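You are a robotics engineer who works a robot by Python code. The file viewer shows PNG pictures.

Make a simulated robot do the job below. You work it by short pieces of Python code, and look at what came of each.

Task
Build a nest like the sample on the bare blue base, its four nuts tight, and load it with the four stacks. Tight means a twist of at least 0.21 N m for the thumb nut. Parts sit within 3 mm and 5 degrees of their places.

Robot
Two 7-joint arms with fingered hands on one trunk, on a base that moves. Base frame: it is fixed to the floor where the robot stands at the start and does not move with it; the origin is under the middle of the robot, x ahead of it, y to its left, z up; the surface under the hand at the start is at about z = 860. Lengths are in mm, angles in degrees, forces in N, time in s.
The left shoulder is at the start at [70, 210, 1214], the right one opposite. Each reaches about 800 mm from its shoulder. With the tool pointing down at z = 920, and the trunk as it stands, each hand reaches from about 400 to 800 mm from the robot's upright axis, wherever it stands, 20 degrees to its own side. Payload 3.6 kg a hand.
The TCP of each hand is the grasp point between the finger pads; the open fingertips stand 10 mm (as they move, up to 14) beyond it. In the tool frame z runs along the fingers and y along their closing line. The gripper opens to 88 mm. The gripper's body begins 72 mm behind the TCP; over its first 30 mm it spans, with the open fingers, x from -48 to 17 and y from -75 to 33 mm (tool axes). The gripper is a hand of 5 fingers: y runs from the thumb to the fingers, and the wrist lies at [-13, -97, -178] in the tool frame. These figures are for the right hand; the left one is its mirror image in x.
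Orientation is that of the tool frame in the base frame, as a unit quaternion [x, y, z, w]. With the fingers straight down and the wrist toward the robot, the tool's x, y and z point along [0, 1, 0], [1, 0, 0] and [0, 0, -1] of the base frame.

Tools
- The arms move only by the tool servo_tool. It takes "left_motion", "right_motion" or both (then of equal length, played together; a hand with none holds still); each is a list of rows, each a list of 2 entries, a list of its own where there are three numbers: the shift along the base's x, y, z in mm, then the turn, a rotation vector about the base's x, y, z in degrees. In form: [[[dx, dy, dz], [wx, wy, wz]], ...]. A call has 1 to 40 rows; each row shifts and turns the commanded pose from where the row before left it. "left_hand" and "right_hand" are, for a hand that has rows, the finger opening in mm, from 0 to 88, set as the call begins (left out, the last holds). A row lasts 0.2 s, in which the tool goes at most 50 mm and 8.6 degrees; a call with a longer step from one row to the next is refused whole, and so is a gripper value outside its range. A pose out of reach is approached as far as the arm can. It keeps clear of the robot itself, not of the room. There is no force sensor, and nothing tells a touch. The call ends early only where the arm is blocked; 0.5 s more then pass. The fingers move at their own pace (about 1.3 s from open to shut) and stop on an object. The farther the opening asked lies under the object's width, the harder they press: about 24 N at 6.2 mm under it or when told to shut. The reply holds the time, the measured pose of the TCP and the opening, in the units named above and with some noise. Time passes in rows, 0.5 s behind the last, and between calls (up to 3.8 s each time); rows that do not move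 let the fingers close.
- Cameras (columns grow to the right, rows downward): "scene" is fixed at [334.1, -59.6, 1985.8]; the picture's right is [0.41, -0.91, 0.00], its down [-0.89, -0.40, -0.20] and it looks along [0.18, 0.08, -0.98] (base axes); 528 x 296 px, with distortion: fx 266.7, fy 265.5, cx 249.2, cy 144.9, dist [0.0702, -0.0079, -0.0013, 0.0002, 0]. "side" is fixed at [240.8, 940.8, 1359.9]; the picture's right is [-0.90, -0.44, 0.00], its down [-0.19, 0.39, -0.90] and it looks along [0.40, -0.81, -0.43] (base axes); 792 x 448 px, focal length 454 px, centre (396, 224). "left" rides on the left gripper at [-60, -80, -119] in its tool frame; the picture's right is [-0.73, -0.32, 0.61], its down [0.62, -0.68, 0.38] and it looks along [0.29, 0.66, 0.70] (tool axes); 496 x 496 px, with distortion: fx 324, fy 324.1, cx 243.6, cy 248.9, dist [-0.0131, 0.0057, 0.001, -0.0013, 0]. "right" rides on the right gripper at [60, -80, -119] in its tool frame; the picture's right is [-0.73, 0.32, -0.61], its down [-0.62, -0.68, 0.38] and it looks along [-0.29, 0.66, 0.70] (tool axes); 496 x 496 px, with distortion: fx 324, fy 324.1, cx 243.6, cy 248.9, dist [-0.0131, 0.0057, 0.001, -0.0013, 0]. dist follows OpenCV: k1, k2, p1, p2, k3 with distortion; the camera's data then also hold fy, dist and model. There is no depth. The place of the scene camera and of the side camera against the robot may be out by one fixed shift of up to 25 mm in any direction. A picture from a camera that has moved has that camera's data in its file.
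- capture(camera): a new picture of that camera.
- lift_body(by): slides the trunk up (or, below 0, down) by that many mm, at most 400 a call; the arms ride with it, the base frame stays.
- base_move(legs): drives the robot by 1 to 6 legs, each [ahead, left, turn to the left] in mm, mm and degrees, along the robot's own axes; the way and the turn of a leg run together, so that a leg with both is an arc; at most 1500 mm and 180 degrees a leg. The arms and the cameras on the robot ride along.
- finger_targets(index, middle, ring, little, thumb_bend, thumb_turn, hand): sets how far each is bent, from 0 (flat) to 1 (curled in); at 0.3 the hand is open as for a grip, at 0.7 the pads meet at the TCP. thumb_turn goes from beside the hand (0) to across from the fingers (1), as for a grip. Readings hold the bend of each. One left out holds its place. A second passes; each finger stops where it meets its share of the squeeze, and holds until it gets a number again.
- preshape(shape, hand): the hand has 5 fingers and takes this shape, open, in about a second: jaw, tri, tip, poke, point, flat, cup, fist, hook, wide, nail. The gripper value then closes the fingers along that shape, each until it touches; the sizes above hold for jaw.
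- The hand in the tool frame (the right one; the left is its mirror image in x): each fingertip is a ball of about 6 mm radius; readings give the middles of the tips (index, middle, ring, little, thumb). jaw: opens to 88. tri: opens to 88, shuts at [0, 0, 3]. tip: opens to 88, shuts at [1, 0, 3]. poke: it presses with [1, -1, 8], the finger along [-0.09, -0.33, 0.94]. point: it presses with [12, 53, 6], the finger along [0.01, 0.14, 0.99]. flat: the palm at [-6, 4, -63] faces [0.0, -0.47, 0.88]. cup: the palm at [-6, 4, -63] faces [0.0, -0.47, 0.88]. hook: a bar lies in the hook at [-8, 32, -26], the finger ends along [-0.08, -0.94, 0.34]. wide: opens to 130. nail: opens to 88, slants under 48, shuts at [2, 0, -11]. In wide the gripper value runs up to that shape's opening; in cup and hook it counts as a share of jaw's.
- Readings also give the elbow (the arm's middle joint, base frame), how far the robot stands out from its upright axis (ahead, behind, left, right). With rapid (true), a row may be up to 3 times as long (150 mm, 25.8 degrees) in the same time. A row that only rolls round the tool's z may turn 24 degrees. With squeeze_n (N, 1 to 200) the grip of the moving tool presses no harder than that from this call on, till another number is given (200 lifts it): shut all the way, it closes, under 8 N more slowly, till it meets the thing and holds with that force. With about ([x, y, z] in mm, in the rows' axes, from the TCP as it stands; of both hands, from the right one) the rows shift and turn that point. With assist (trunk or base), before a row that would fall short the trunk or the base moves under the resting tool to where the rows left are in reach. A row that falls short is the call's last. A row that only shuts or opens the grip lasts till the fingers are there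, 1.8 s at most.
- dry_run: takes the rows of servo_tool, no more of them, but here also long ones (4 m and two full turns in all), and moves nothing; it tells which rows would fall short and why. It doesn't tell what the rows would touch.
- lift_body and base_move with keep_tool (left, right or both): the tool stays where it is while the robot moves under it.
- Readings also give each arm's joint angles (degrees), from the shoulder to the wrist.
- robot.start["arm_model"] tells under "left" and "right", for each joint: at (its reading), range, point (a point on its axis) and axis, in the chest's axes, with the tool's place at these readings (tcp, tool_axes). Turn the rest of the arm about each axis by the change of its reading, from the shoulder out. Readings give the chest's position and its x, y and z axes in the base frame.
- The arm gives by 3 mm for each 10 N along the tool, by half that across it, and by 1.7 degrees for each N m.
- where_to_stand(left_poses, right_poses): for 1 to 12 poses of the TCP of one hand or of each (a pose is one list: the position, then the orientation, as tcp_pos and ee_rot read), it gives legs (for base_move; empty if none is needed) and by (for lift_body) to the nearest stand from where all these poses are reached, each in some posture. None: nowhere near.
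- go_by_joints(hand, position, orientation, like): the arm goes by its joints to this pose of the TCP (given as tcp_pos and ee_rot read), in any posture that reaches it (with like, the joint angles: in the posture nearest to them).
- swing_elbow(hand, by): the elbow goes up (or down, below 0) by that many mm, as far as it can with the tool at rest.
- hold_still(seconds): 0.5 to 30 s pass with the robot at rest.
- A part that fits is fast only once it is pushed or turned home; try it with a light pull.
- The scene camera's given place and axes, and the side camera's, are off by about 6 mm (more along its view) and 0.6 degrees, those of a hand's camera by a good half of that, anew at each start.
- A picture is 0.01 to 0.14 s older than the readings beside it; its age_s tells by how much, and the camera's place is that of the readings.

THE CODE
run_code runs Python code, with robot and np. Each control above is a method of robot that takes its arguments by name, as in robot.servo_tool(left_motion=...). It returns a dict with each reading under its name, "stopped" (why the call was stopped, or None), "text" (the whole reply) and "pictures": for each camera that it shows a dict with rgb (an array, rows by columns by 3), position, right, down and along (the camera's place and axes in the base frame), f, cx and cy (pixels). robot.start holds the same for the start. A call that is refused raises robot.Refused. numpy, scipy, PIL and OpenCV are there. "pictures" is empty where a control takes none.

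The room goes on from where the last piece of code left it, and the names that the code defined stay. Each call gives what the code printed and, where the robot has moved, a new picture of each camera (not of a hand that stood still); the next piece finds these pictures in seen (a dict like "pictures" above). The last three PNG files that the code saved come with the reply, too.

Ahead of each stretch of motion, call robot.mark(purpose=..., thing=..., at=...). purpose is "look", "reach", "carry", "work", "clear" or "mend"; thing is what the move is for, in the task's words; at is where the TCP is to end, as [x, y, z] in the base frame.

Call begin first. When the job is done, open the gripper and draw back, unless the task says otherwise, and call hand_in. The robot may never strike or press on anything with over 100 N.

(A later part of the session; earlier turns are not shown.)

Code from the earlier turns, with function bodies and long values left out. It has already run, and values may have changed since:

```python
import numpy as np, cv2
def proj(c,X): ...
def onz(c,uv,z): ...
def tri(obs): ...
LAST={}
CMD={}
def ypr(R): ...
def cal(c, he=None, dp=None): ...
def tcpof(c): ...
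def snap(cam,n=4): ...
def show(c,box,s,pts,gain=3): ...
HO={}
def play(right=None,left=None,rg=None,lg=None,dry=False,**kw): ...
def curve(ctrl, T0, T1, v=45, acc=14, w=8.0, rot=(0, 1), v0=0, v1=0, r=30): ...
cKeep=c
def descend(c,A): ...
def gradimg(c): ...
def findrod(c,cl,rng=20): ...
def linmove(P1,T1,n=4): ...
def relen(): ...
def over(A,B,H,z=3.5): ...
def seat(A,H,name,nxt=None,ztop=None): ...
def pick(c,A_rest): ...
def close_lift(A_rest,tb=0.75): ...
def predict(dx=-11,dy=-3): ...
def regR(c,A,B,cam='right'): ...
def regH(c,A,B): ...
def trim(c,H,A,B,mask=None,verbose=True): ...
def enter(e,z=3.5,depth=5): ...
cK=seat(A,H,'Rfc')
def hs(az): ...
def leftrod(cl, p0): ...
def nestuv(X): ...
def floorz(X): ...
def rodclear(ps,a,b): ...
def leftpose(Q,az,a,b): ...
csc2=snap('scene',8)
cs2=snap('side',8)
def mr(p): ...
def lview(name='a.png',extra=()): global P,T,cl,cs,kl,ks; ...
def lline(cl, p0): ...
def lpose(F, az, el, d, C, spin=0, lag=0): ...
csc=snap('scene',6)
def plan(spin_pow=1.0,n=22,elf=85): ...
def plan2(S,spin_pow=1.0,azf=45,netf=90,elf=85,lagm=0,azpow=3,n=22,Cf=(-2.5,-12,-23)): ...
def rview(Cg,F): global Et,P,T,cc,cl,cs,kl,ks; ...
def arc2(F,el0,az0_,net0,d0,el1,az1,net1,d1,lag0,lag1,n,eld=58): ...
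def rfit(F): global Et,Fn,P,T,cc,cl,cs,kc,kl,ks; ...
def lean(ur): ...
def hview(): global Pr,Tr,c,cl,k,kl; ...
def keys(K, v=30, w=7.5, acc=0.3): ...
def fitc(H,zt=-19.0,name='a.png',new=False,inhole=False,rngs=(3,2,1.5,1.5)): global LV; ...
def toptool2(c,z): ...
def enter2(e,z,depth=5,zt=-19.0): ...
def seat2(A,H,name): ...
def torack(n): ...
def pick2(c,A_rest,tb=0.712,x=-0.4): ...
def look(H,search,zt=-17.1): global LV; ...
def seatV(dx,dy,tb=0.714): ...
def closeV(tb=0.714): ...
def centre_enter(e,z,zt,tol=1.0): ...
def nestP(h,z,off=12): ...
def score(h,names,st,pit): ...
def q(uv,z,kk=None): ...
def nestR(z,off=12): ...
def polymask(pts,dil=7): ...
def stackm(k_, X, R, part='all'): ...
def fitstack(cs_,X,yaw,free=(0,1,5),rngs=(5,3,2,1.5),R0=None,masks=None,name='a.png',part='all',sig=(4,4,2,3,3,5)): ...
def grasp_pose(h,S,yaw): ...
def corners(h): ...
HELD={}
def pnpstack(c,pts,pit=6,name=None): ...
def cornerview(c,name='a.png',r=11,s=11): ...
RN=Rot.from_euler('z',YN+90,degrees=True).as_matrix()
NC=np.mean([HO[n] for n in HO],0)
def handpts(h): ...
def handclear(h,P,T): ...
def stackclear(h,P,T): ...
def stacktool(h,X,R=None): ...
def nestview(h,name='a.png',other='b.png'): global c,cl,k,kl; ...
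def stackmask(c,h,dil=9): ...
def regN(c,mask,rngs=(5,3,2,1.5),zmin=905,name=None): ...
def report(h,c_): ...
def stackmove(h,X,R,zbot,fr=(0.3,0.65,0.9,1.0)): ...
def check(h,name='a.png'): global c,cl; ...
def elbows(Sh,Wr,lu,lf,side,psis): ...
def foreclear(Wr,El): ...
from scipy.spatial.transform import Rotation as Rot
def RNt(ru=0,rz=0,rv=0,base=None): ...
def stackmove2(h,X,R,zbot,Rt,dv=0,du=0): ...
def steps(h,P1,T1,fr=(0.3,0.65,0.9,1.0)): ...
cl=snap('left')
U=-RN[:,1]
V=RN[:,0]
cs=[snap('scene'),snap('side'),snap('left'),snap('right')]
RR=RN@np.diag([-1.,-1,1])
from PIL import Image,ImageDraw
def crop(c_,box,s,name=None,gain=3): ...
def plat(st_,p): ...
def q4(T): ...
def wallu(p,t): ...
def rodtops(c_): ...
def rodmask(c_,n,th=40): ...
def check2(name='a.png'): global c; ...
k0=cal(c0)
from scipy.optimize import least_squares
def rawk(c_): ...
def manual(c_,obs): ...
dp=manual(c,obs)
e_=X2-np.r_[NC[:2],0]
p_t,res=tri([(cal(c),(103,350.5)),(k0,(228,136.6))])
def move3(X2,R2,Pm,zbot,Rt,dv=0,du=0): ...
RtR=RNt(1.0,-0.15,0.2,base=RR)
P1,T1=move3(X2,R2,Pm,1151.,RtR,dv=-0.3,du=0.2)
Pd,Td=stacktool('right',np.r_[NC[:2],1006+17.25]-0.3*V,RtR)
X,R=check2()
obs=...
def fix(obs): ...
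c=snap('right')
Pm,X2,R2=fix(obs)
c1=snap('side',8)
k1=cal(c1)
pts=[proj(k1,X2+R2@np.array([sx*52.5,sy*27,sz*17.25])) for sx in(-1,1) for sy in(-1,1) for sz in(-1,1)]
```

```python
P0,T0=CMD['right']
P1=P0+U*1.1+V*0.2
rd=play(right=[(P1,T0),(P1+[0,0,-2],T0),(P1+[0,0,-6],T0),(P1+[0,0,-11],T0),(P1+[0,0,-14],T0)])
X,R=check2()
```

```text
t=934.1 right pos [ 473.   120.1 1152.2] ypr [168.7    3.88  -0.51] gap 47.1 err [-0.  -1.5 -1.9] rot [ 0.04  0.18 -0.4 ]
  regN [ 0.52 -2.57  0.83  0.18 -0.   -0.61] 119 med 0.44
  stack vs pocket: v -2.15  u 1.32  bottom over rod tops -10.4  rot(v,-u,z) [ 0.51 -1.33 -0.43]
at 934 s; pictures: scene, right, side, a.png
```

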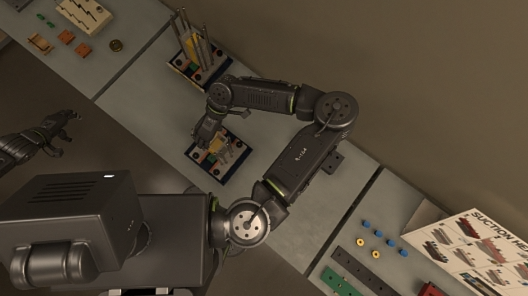

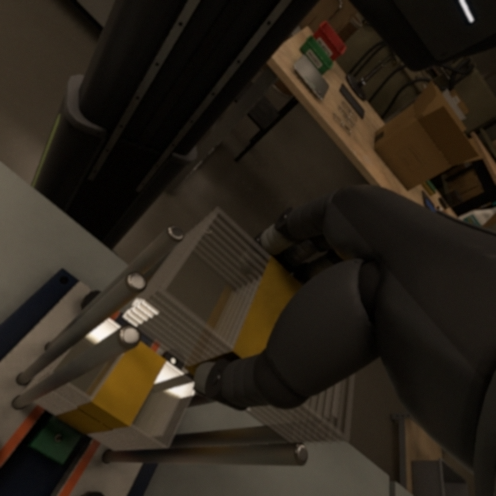

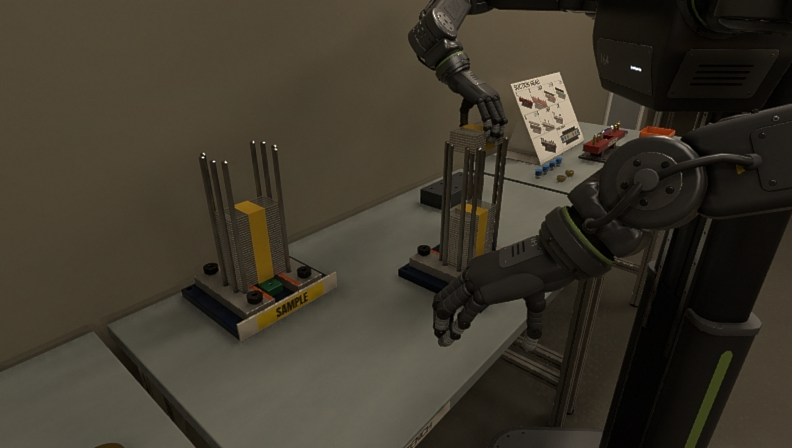

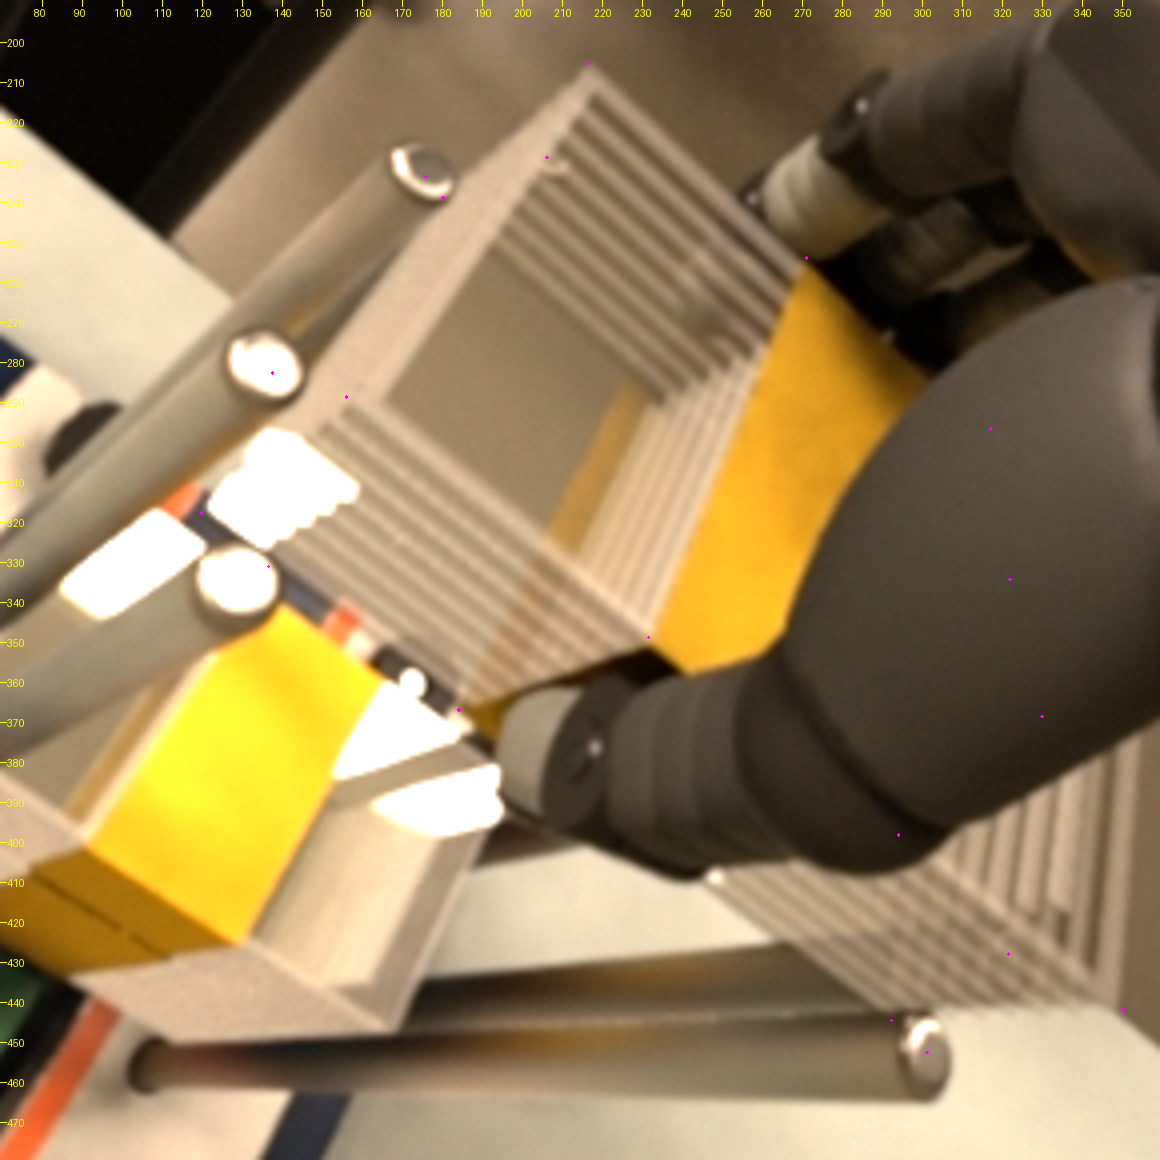

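```python
Pm,X2,R2=fix([('Rne',1147,(175.3,232)),('Rfe',1147,(135.6,280.7)),('Lfc',1147,(300.5,453.5)),('Lfc',897.8,(108,455.5))])
e_=X2-np.r_[NC[:2],0]
dv=np.clip(-0.3-e_@V,-1.2,1.2); du=np.clip(0.1-e_@U,-1.2,1.2); print(dv,du)
P0,T0=CMD['right']
Pa=P0+V*dv+U*du+[0,0,-20]
P1=np.r_[Pa[:2],P0[2]-(X2[2]-17.25-1018)]
pr=curve([P0,Pa,P1],T0,T0,v=20,acc=7,r=10)
txt=play(right=pr+[(P1-[0,0,14],T0)],dry=True); print(txt)
if txt.startswith('every'):
    rd=play(right=pr)
    X,R=check2()
    show(c,(0,230,290,496),4,[],2.2).save('b.png')
    print(LAST['rd']['right_joint angles'],LAST['rd']['right_elbow'])
```

```text
dp [-0.26  1.23 -0.95 -0.14 -0.09  0.12] res [-0.4 -0.1  0.2  0.5  0.5 -0.4 -0.7 -0.1]
v -1.02 u 0.74 bottom over -11.4 [ 0.39 -1.21 -0.31]
0.7178634421550465 -0.6409108865381771
every row is in reach
right fingertips at the last pose, as now bent (base frame): [[443.0, 122.0, 1020.0], [446.0, 136.0, 1020.0], [449.0, 150.0, 1023.0], [452.0, 161.0, 1033.0], [505.0, 115.0, 1016.0]]
t=936.4 right pos [ 473.5  122.2 1034.9] ypr [168.86   3.79  -0.44] gap 47.1 err [ 0.9 -0.3 -1.5] rot [-0.05  0.11 -0.23]
  regN [ 0.08 -1.43 -0.01 -0.42 -0.1   0.9 ] 38 med 0.25
  stack vs pocket: v 1.07  u 1.75  bottom over rod tops -128.5  rot(v,-u,z) [ 0.11 -0.81  1.04]
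[79.5, 41.2, -114.4, 109.3, 116.9, -57.1, -93.9] [592.9, -145.8, 1340.6]
at 936 s; pictures: scene, right, side, a.png, b.png
```

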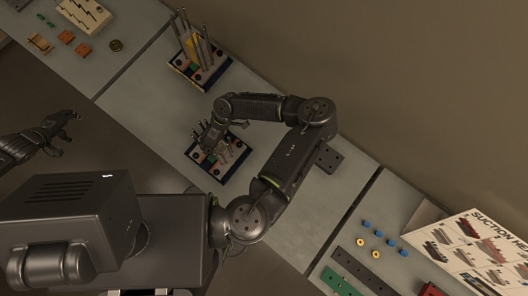

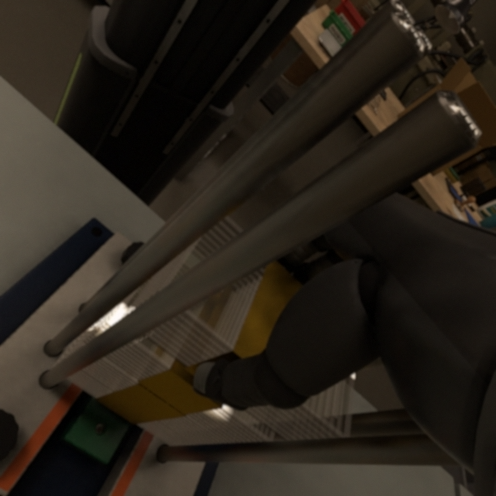

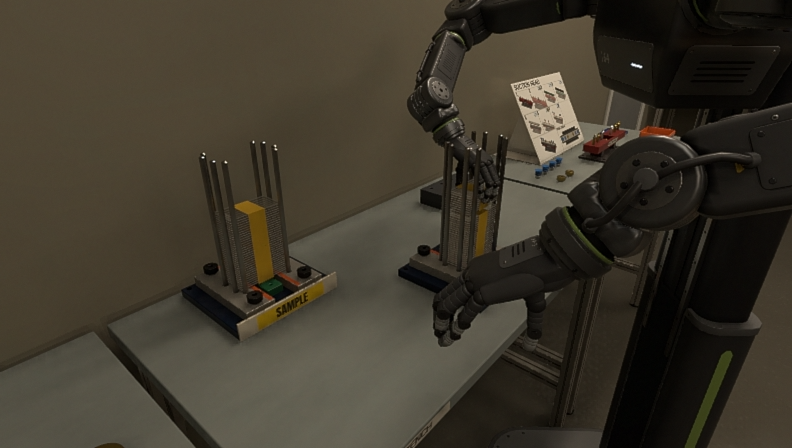

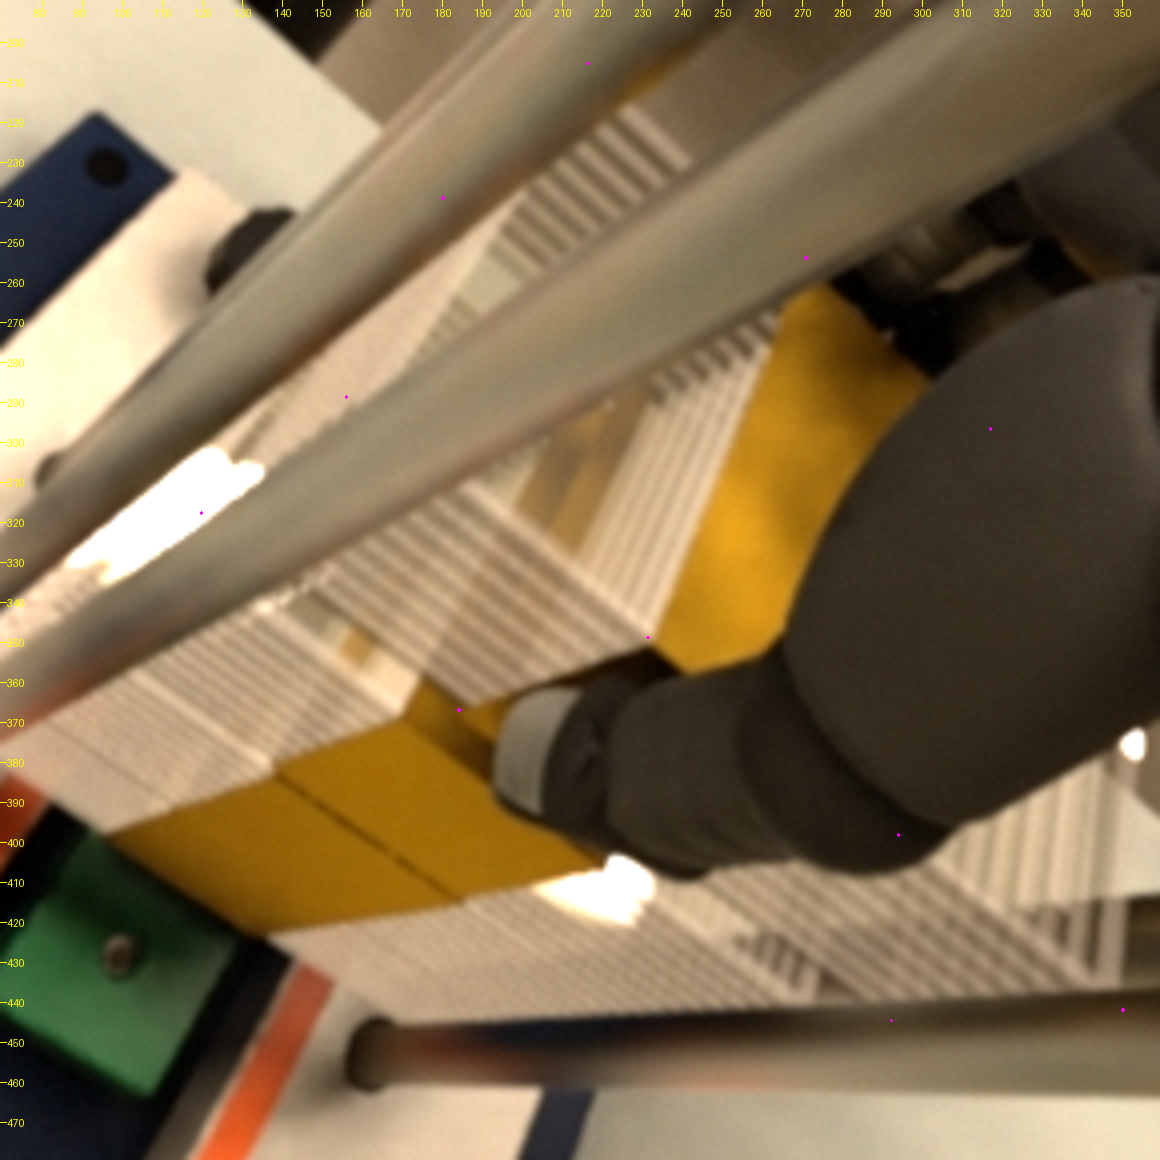

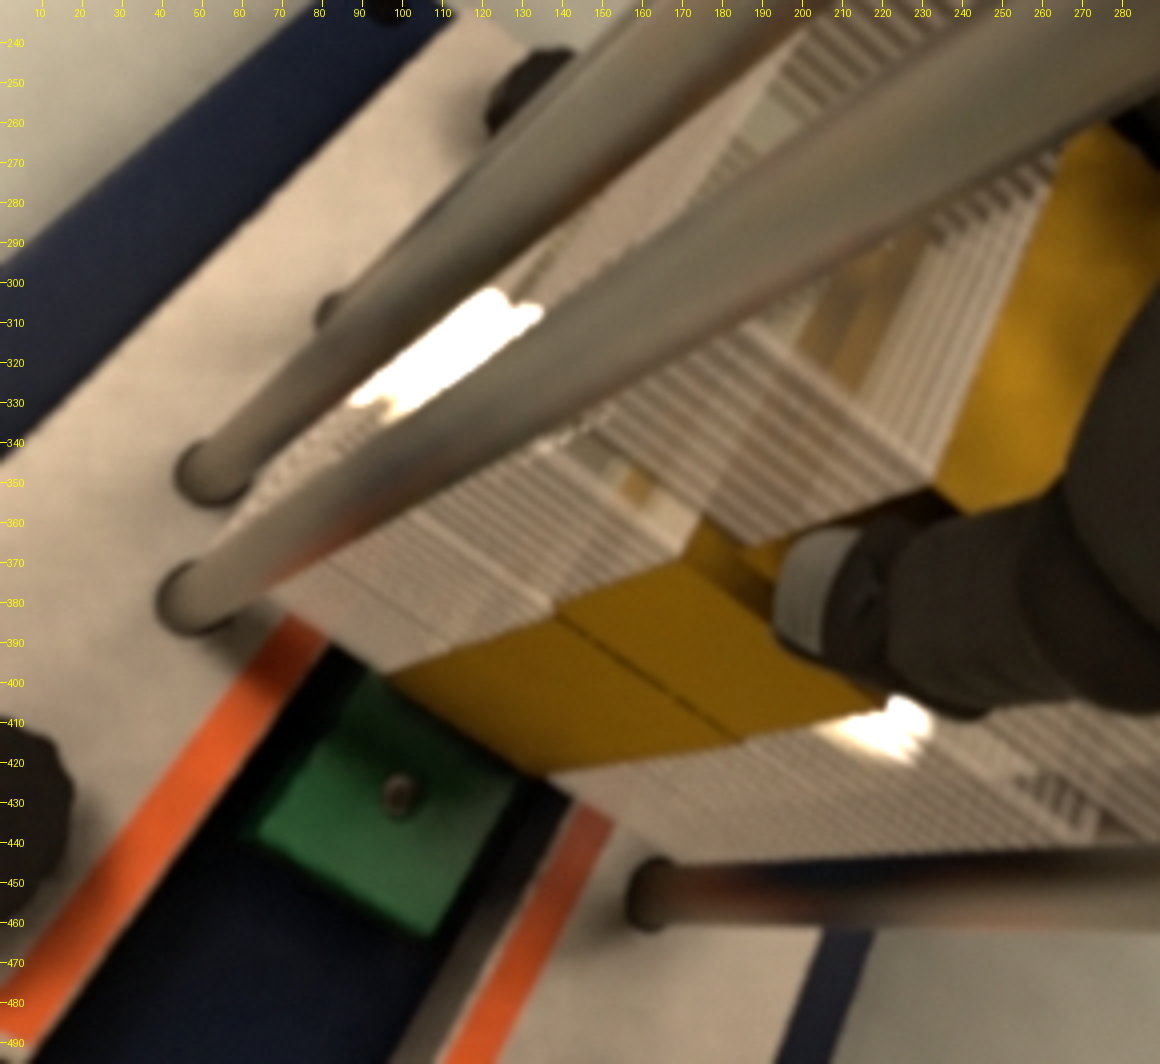

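```python
P0,T0=CMD['right']
rd=play(right=[(P0+np.array([0,0,-d])-V*0.4*min(1,d/10),T0) for d in (6,11,13.5,14.3)])
X,R=check2()
```

```text
t=937.5 right pos [ 472.9  122.5 1024.3] ypr [168.7   3.8  -0.6] gap 47.0 err [0.4 0.4 2.2] rot [ 0.11  0.09 -0.4 ]
  regN [ 0.31 -1.66  0.02 -0.18 -0.09  0.21] 44 med 0.17
  stack vs pocket: v 0.55  u 1.21  bottom over rod tops -140.0  rot(v,-u,z) [ 0.23 -1.2   0.27]
at 938 s; pictures: scene, right, side, a.png
```

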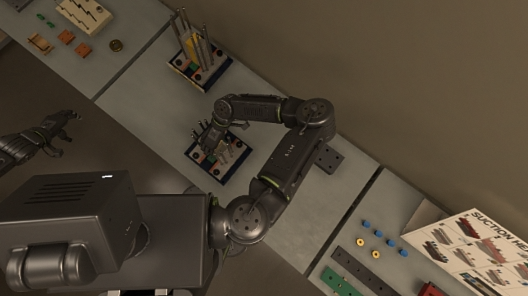

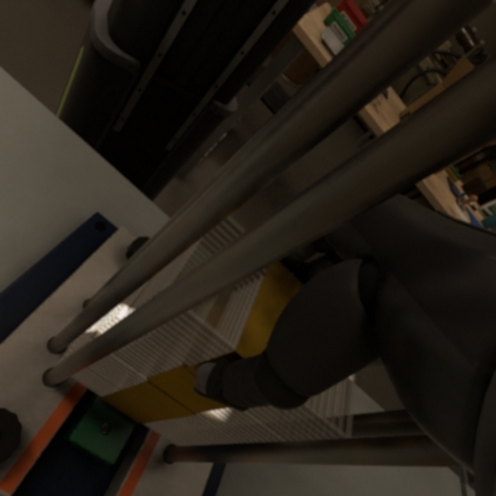

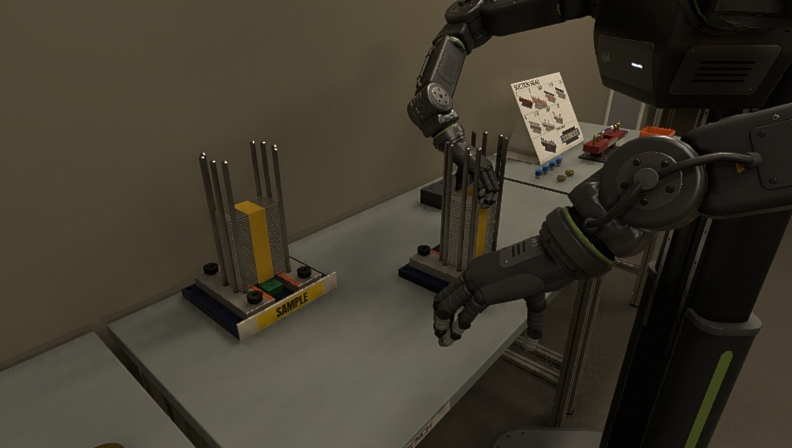

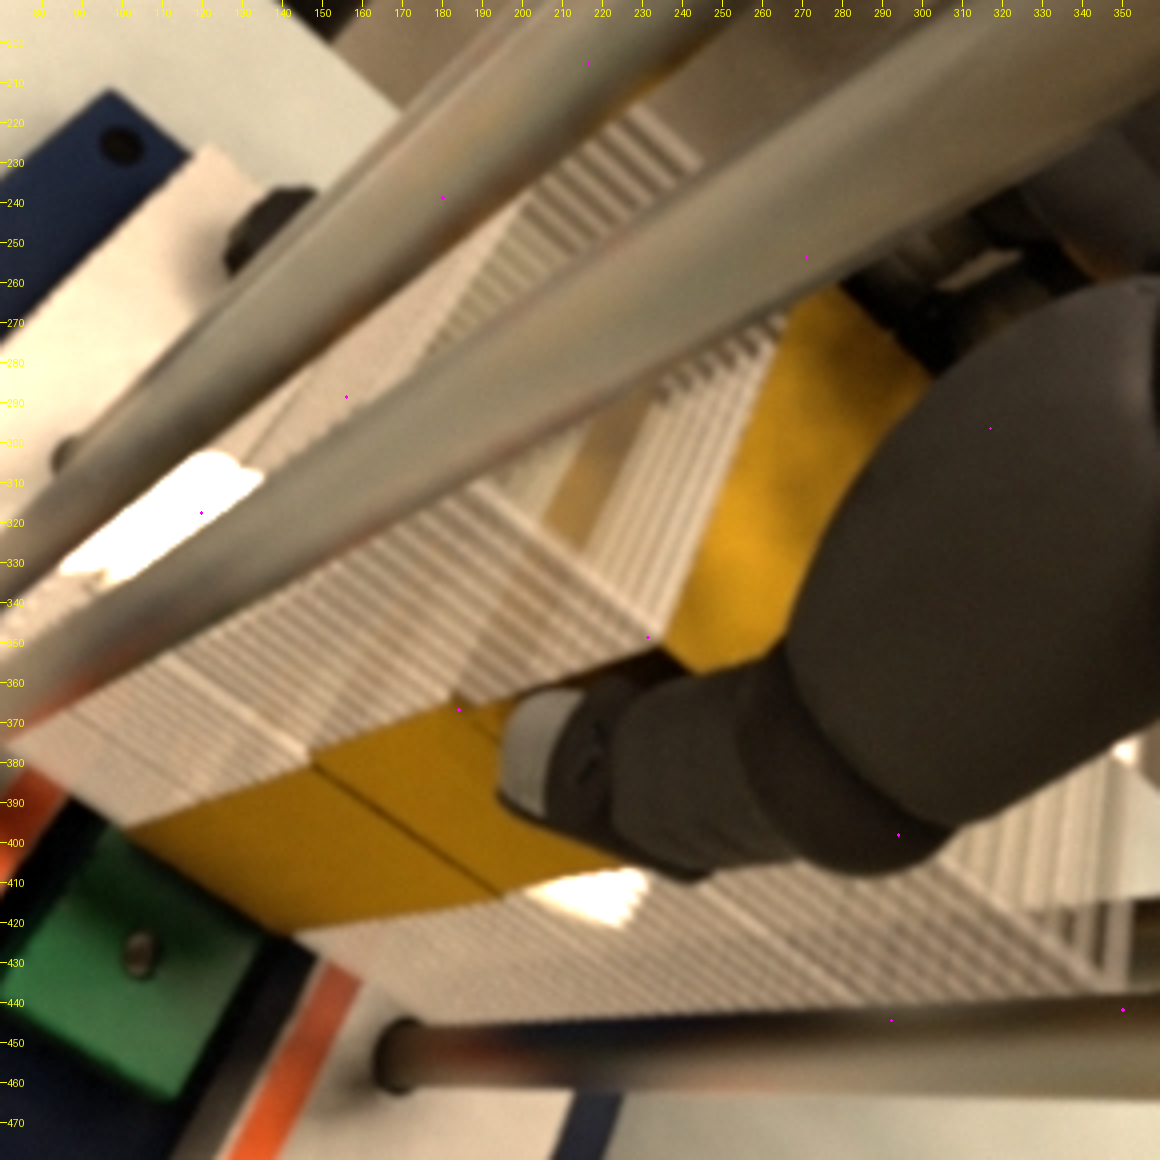

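```python
P0,T0=CMD['right']
Pu=P0+np.array([0,0,3.0])-V*0.4; Pt=np.r_[Pu[:2],1190]
poses=[(Pu,T0)]*4+curve([Pu,Pt],T0,T0,v=30,acc=8)
robot.mark(purpose='clear',thing='fourth stack',at=[float(x) for x in Pt])
rd=play(right=poses,rg=68)
c=snap('right',8); c1=snap('side',8); c0=snap('scene',8)
show(c,(0,200,330,496),3.6,list(rodtops(c).values()),2.5).save('a.png')
show(c1,(435,115,520,275),7,list(rodtops(c1).values()),2.5).save('b.png')
show(c0,(175,105,260,190),12,list(rodtops(c0).values()),2.3).save('d.png')
```

```text
t=940.5 right pos [ 472.7  122.3 1188.5] ypr [168.86   3.64  -0.62] gap 68.5 err [ 0.3  0.6 -1.5] rot [ 0.1  -0.07 -0.24]
at 941 s; pictures: scene, right, side, a.png, b.png, d.png
```

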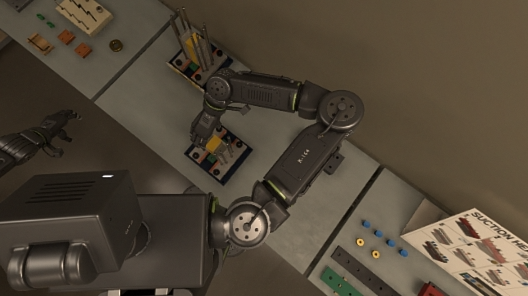

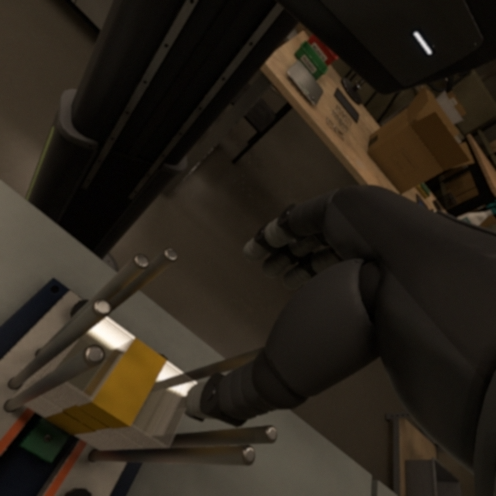

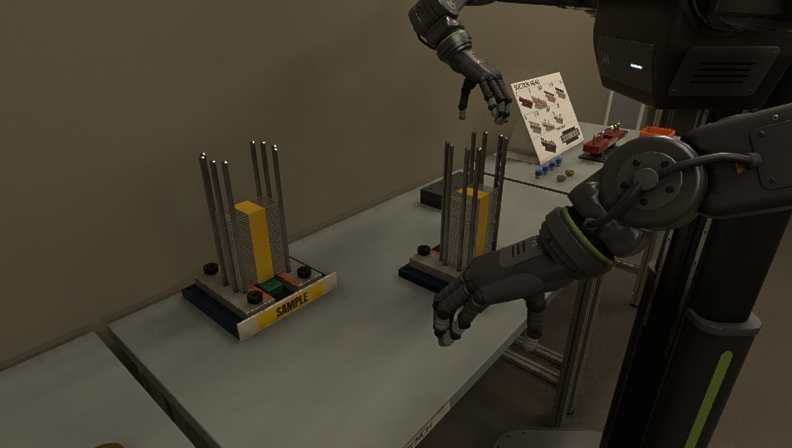

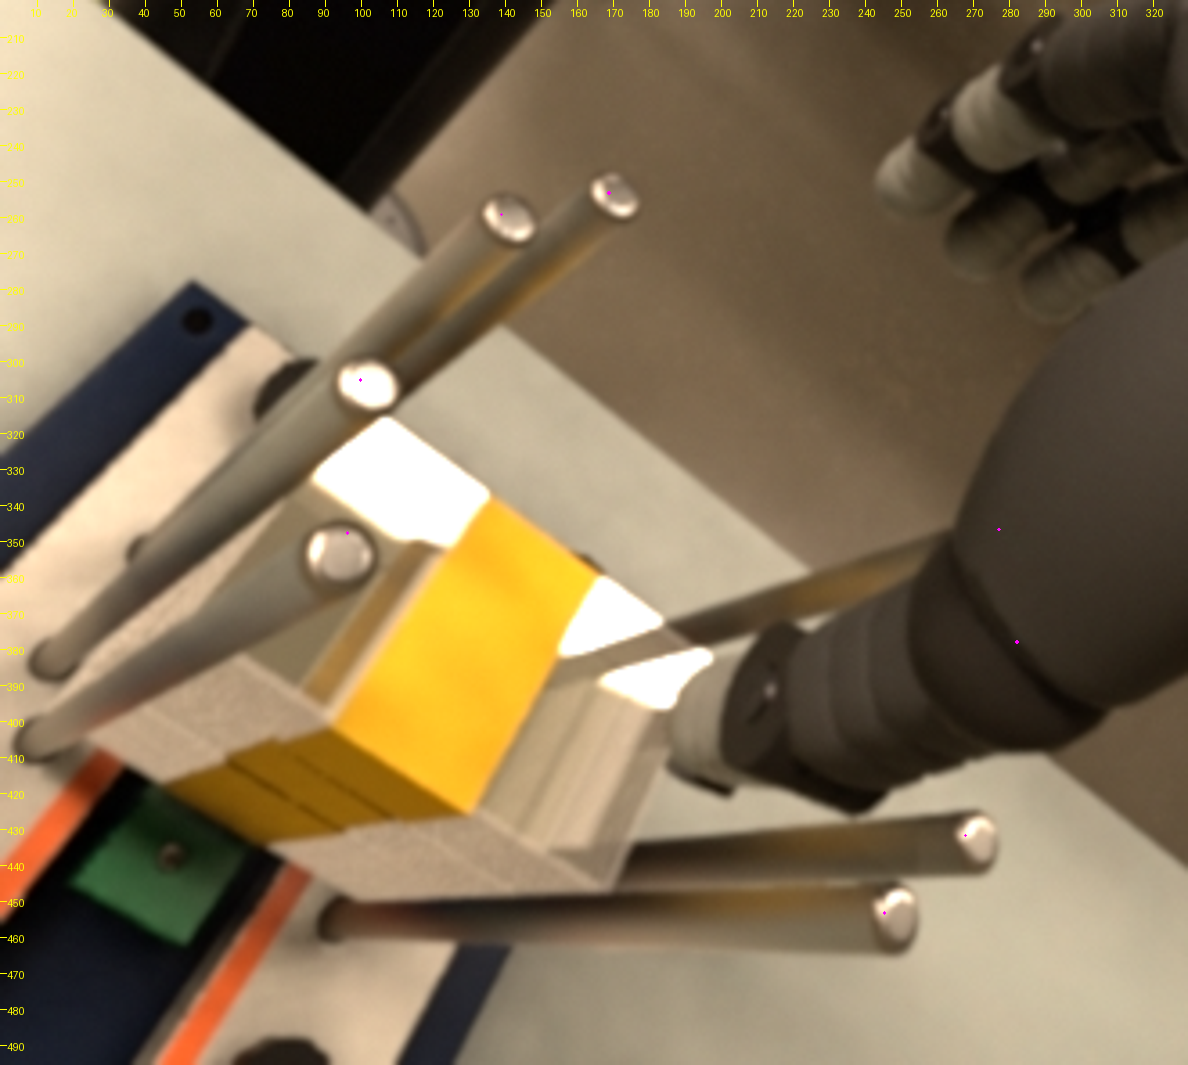

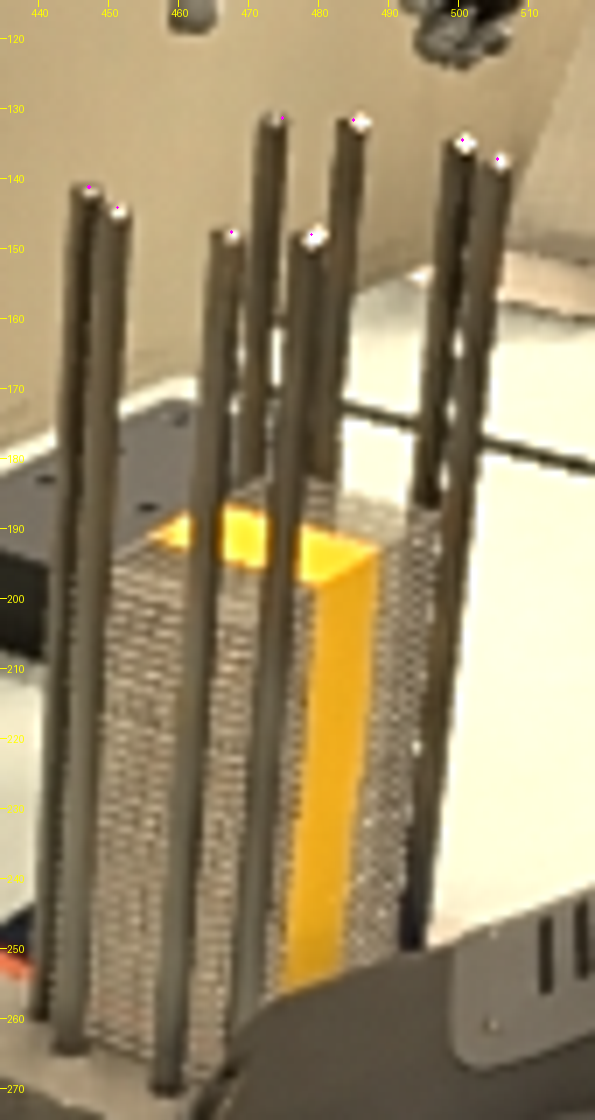

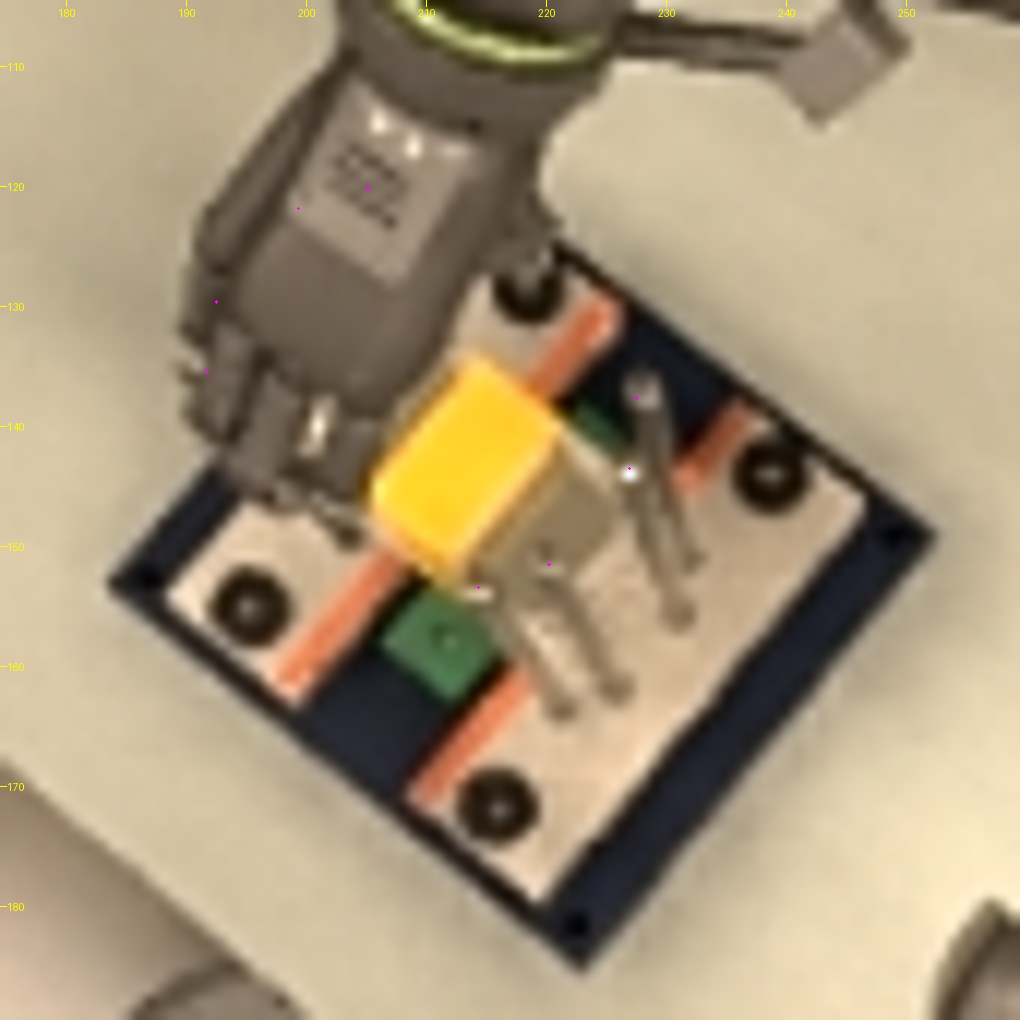

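```python
tops=dict(Rnc=(170.3,253.8),Rne=(141.3,260.2),Rfe=(101.8,306.5),Lfc=(248.3,454.2),Lfe=(271.0,433.3))
obs=[(n,1147,u) for n,u in tops.items()]+[('Rfe',897.8,(14.5,382.5)),('Rfc',897.8,(11.5,405)),('Lfc',897.8,(95.5,455))]
dp=manual(c,obs)
kk=cal(c); P_,T_=tcpof(c); Rr=Rot.from_rotvec(np.radians(dp[3:])).as_matrix()
def prj(Xw): return proj(kk,(np.array(Xw,float)-P_-dp[:3])@Rr+P_)
def backz(u,z,x0=None):
    s=least_squares(lambda p:prj(np.r_[p,z])-u,NC[:2] if x0 is None else x0); return np.r_[s.x,z]
def uv(Xw): e=np.array(Xw)-np.r_[NC[:2],0]; return np.array([e@U,e@V]).round(2)
for n,u in list(tops.items())+[('Rfc',(94.0,353.3))]:
    print(n,'top off (u,v)',(uv(backz(np.array(u),1147))-uv(HO[n])).round(2))
k1=cal(c1);k0=cal(c0)
s=least_squares(lambda p:np.r_[(prj(p)-[94.0,353.3])/0.6,(proj(k1,p)-[473.7,131.3])/0.25,(proj(k0,p)-[228.2,136.7])/0.3],np.r_[HO['Rfc'][:2],1147])
print('Rfc top',s.x.round(1),uv(s.x)-uv(HO['Rfc']),s.fun.round(1))
# pile outline against the nominal pocket
pts=[prj(np.r_[NC[:2],z]+U*27+V*sv*17) for z in 897.8+35.5*np.arange(5) for sv in(-1,1)]+[prj(np.r_[NC[:2],1039.5]-U*27+V*sv*17) for sv in(-1,1)]
show(c,(0,320,200,470),6,pts+[prj(np.r_[HO[n][:2],897.8]) for n in HO],3).save('a.png')
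print(np.round(pts,1))
```

```text
dp [-0.58 -0.84 -1.23 -0.26 -0.15 -0.09] res [ 0.6  0.1 -0.2 -0.1  0.2 -0.   0.   0.3 -0.1 -0.6  0.8  0.4 -0.3  0.2 -1.6 -0.2]
Rnc top off (u,v) [ 0.2  -0.32]
Rne top off (u,v) [-0.03  0.12]
Rfe top off (u,v) [ 0.05 -0.07]
Lfc top off (u,v) [-0.11 -0.07]
Lfe top off (u,v) [0.24 0.15]
Rfc top off (u,v) [ 2.49 -0.53]
Rfc top [ 499.4   74.9 1146.9] [ 2.62 -0.38] [ 0.1  0.8  0.8 -0.4  0.   1.7]
[[ 44.4 415.4]
 [ 73.2 432.9]
 [ 53.  412.3]
 [ 83.8 431.2]
 [ 63.2 408.7]
 [ 96.1 429.3]
 [ 75.2 404.4]
 [110.7 427. ]
 [ 89.6 399.3]
 [128.1 424.3]
 [132.7 336.8]
 [164.5 360.4]]
at 941 s; pictures: a.png
```

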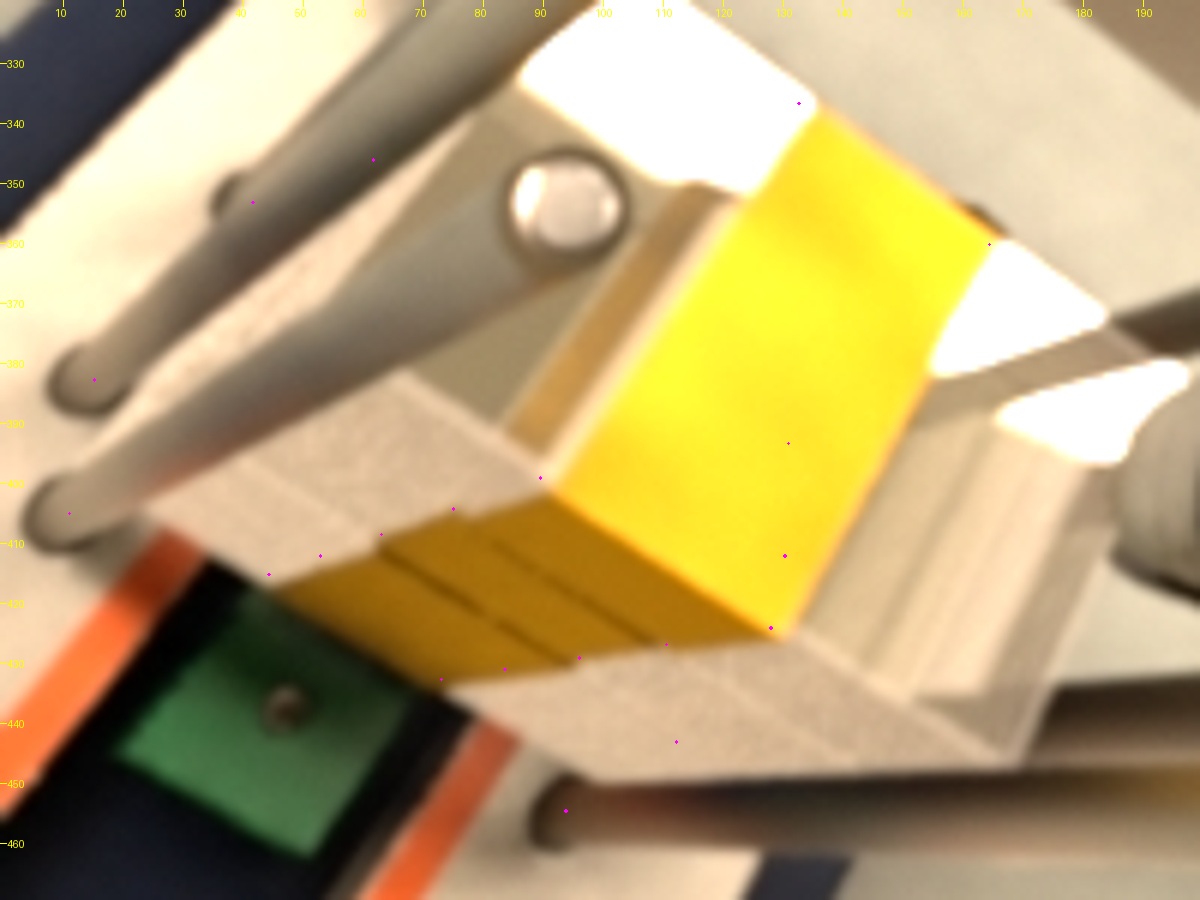

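```python
kl=cal(cl); print(tcpof(cl)[0])
for n,u in dict(nBt=(395.5,342),bBt=(341.5,384),bBt2=(293.5,421.5)).items(): print(n,uv(onz(kl,u,897.8)))
pts=[proj(kl,np.r_[NC[:2],z]-U*27+V*v_) for z in (897.8,933.3) for v_ in(-52.5,-17,17,52.5)]+[proj(kl,np.r_[HO[n][:2],897.8]) for n in HO]
show(cl,(230,280,430,490),5,pts,3).save('a.png')
# stored pictures with a view of the empty cage
cand=[(n,v) for n,v in globals().items() if isinstance(v,dict) and 'rgb' in v]
print([(n,np.shape(v['rgb'])[:2],np.round(v['position']).tolist()) for n,v in cand])
import glob
print(sorted(glob.glob('*.png')+glob.glob('*.pkl')+glob.glob('*.npz')))
```

```text
[475.78 118.63 951.5 ]
nBt [-26.91 -51.68]
bBt [-27.28 -16.92]
bBt2 [-27.78  17.32]
[('k', (496, 496), [475.0, -182.0, 1258.0]), ('v', (496, 496), [524.0, 446.0, 1103.0]), ('L', (496, 496), [418.0, 116.0, 1273.0]), ('Sd', (448, 792), [241.0, 941.0, 1360.0]), ('Sc', (296, 528), [334.0, -60.0, 1986.0]), ('c', (496, 496), [547.0, 45.0, 1302.0]), ('k4', (496, 496), [641.0, 49.0, 992.0]), ('kk', (496, 496), [545.0, 43.0, 1303.0]), ('k5', (496, 496), [640.0, 48.0, 993.0]), ('k6', (496, 496), [462.0, 197.0, 1073.0]), ('sv', (448, 792), [241.0, 941.0, 1360.0]), ('ks', (448, 792), [246.0, 942.0, 1372.0]), ('ks0', (448, 792), [246.0, 941.0, 1370.0]), ('cA', (496, 496), [439.0, 98.0, 1031.0]), ('cB', (496, 496), [440.0, 97.0, 1031.0]), ('c_', (496, 496), [421.0, 169.0, 1045.0]), ('c1', (448, 792), [241.0, 941.0, 1360.0]), ('c2', (496, 496), [554.0, -311.0, 1257.0]), ('c3', (496, 496), [439.0, 296.0, 1029.0]), ('c0', (296, 528), [334.0, -60.0, 1986.0]), ('cc', (296, 528), [334.0, -60.0, 1986.0]), ('cl', (496, 496), [372.0, 88.0, 1062.0]), ('kl', (496, 496), [371.0, 83.0, 1064.0]), ('cA1', (496, 496), [433.0, 79.0, 1032.0]), ('csc', (296, 528), [334.0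, -60.0, 1986.0]), ('k_', (448, 792), [246.0, 942.0, 1372.0]), ('kc', (296, 528), [342.0, -60.0, 1999.0]), ('cKeep', (496, 496), [324.0, 52.0, 1268.0]), ('cK', (496, 496), [428.0, -24.0, 1267.0]), ('csc2', (296, 528), [334.0, -60.0, 1986.0]), ('cs2', (448, 792), [241.0, 941.0, 1360.0]), ('cR', (496, 496), [466.0, -196.0, 1015.0]), ('cL', (496, 496), [497.0, 474.0, 1012.0]), ('k0', (296, 528), [342.0, -60.0, 1999.0]), ('k1', (448, 792), [246.0, 942.0, 1372.0])]
['a.png', 'b.png', 'c.png', 'd.png', 'e.png', 'f.png']
at 941 s; pictures: a.png
```

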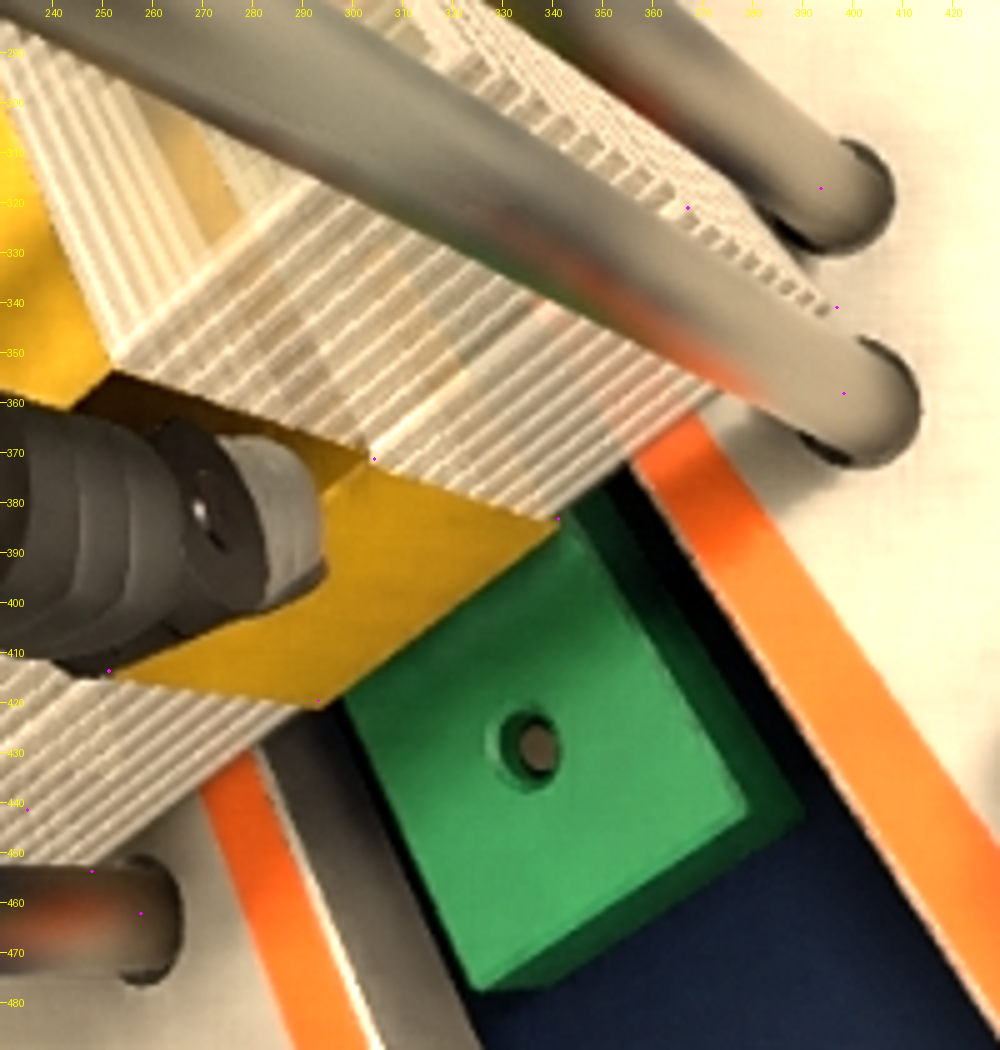

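```python
def tile(ims,name):
    o=Image.new('RGB',(sum(i.size[0]+6 for i in ims),max(i.size[1] for i in ims))); x=0
    for i in ims: o.paste(i,(x,0)); x+=i.size[0]+6
    o.save(name)
tile([show(cc_,(462,122,512,160),9,list(rodtops(cc_).values()),2.5) for cc_ in (cs2,cs[1],c1)],'a.png')
tile([show(cc_,(205,125,245,165),11,list(rodtops(cc_).values()),2.3) for cc_ in (csc,csc2,c0)],'b.png')
tile([show(cc_,(0,0,496,496),1.2,list(rodtops(cc_).values()),2.5) for cc_ in (cKeep,cK)],'d.png')
```

```text
at 941 s; pictures: a.png, b.png, d.png
```

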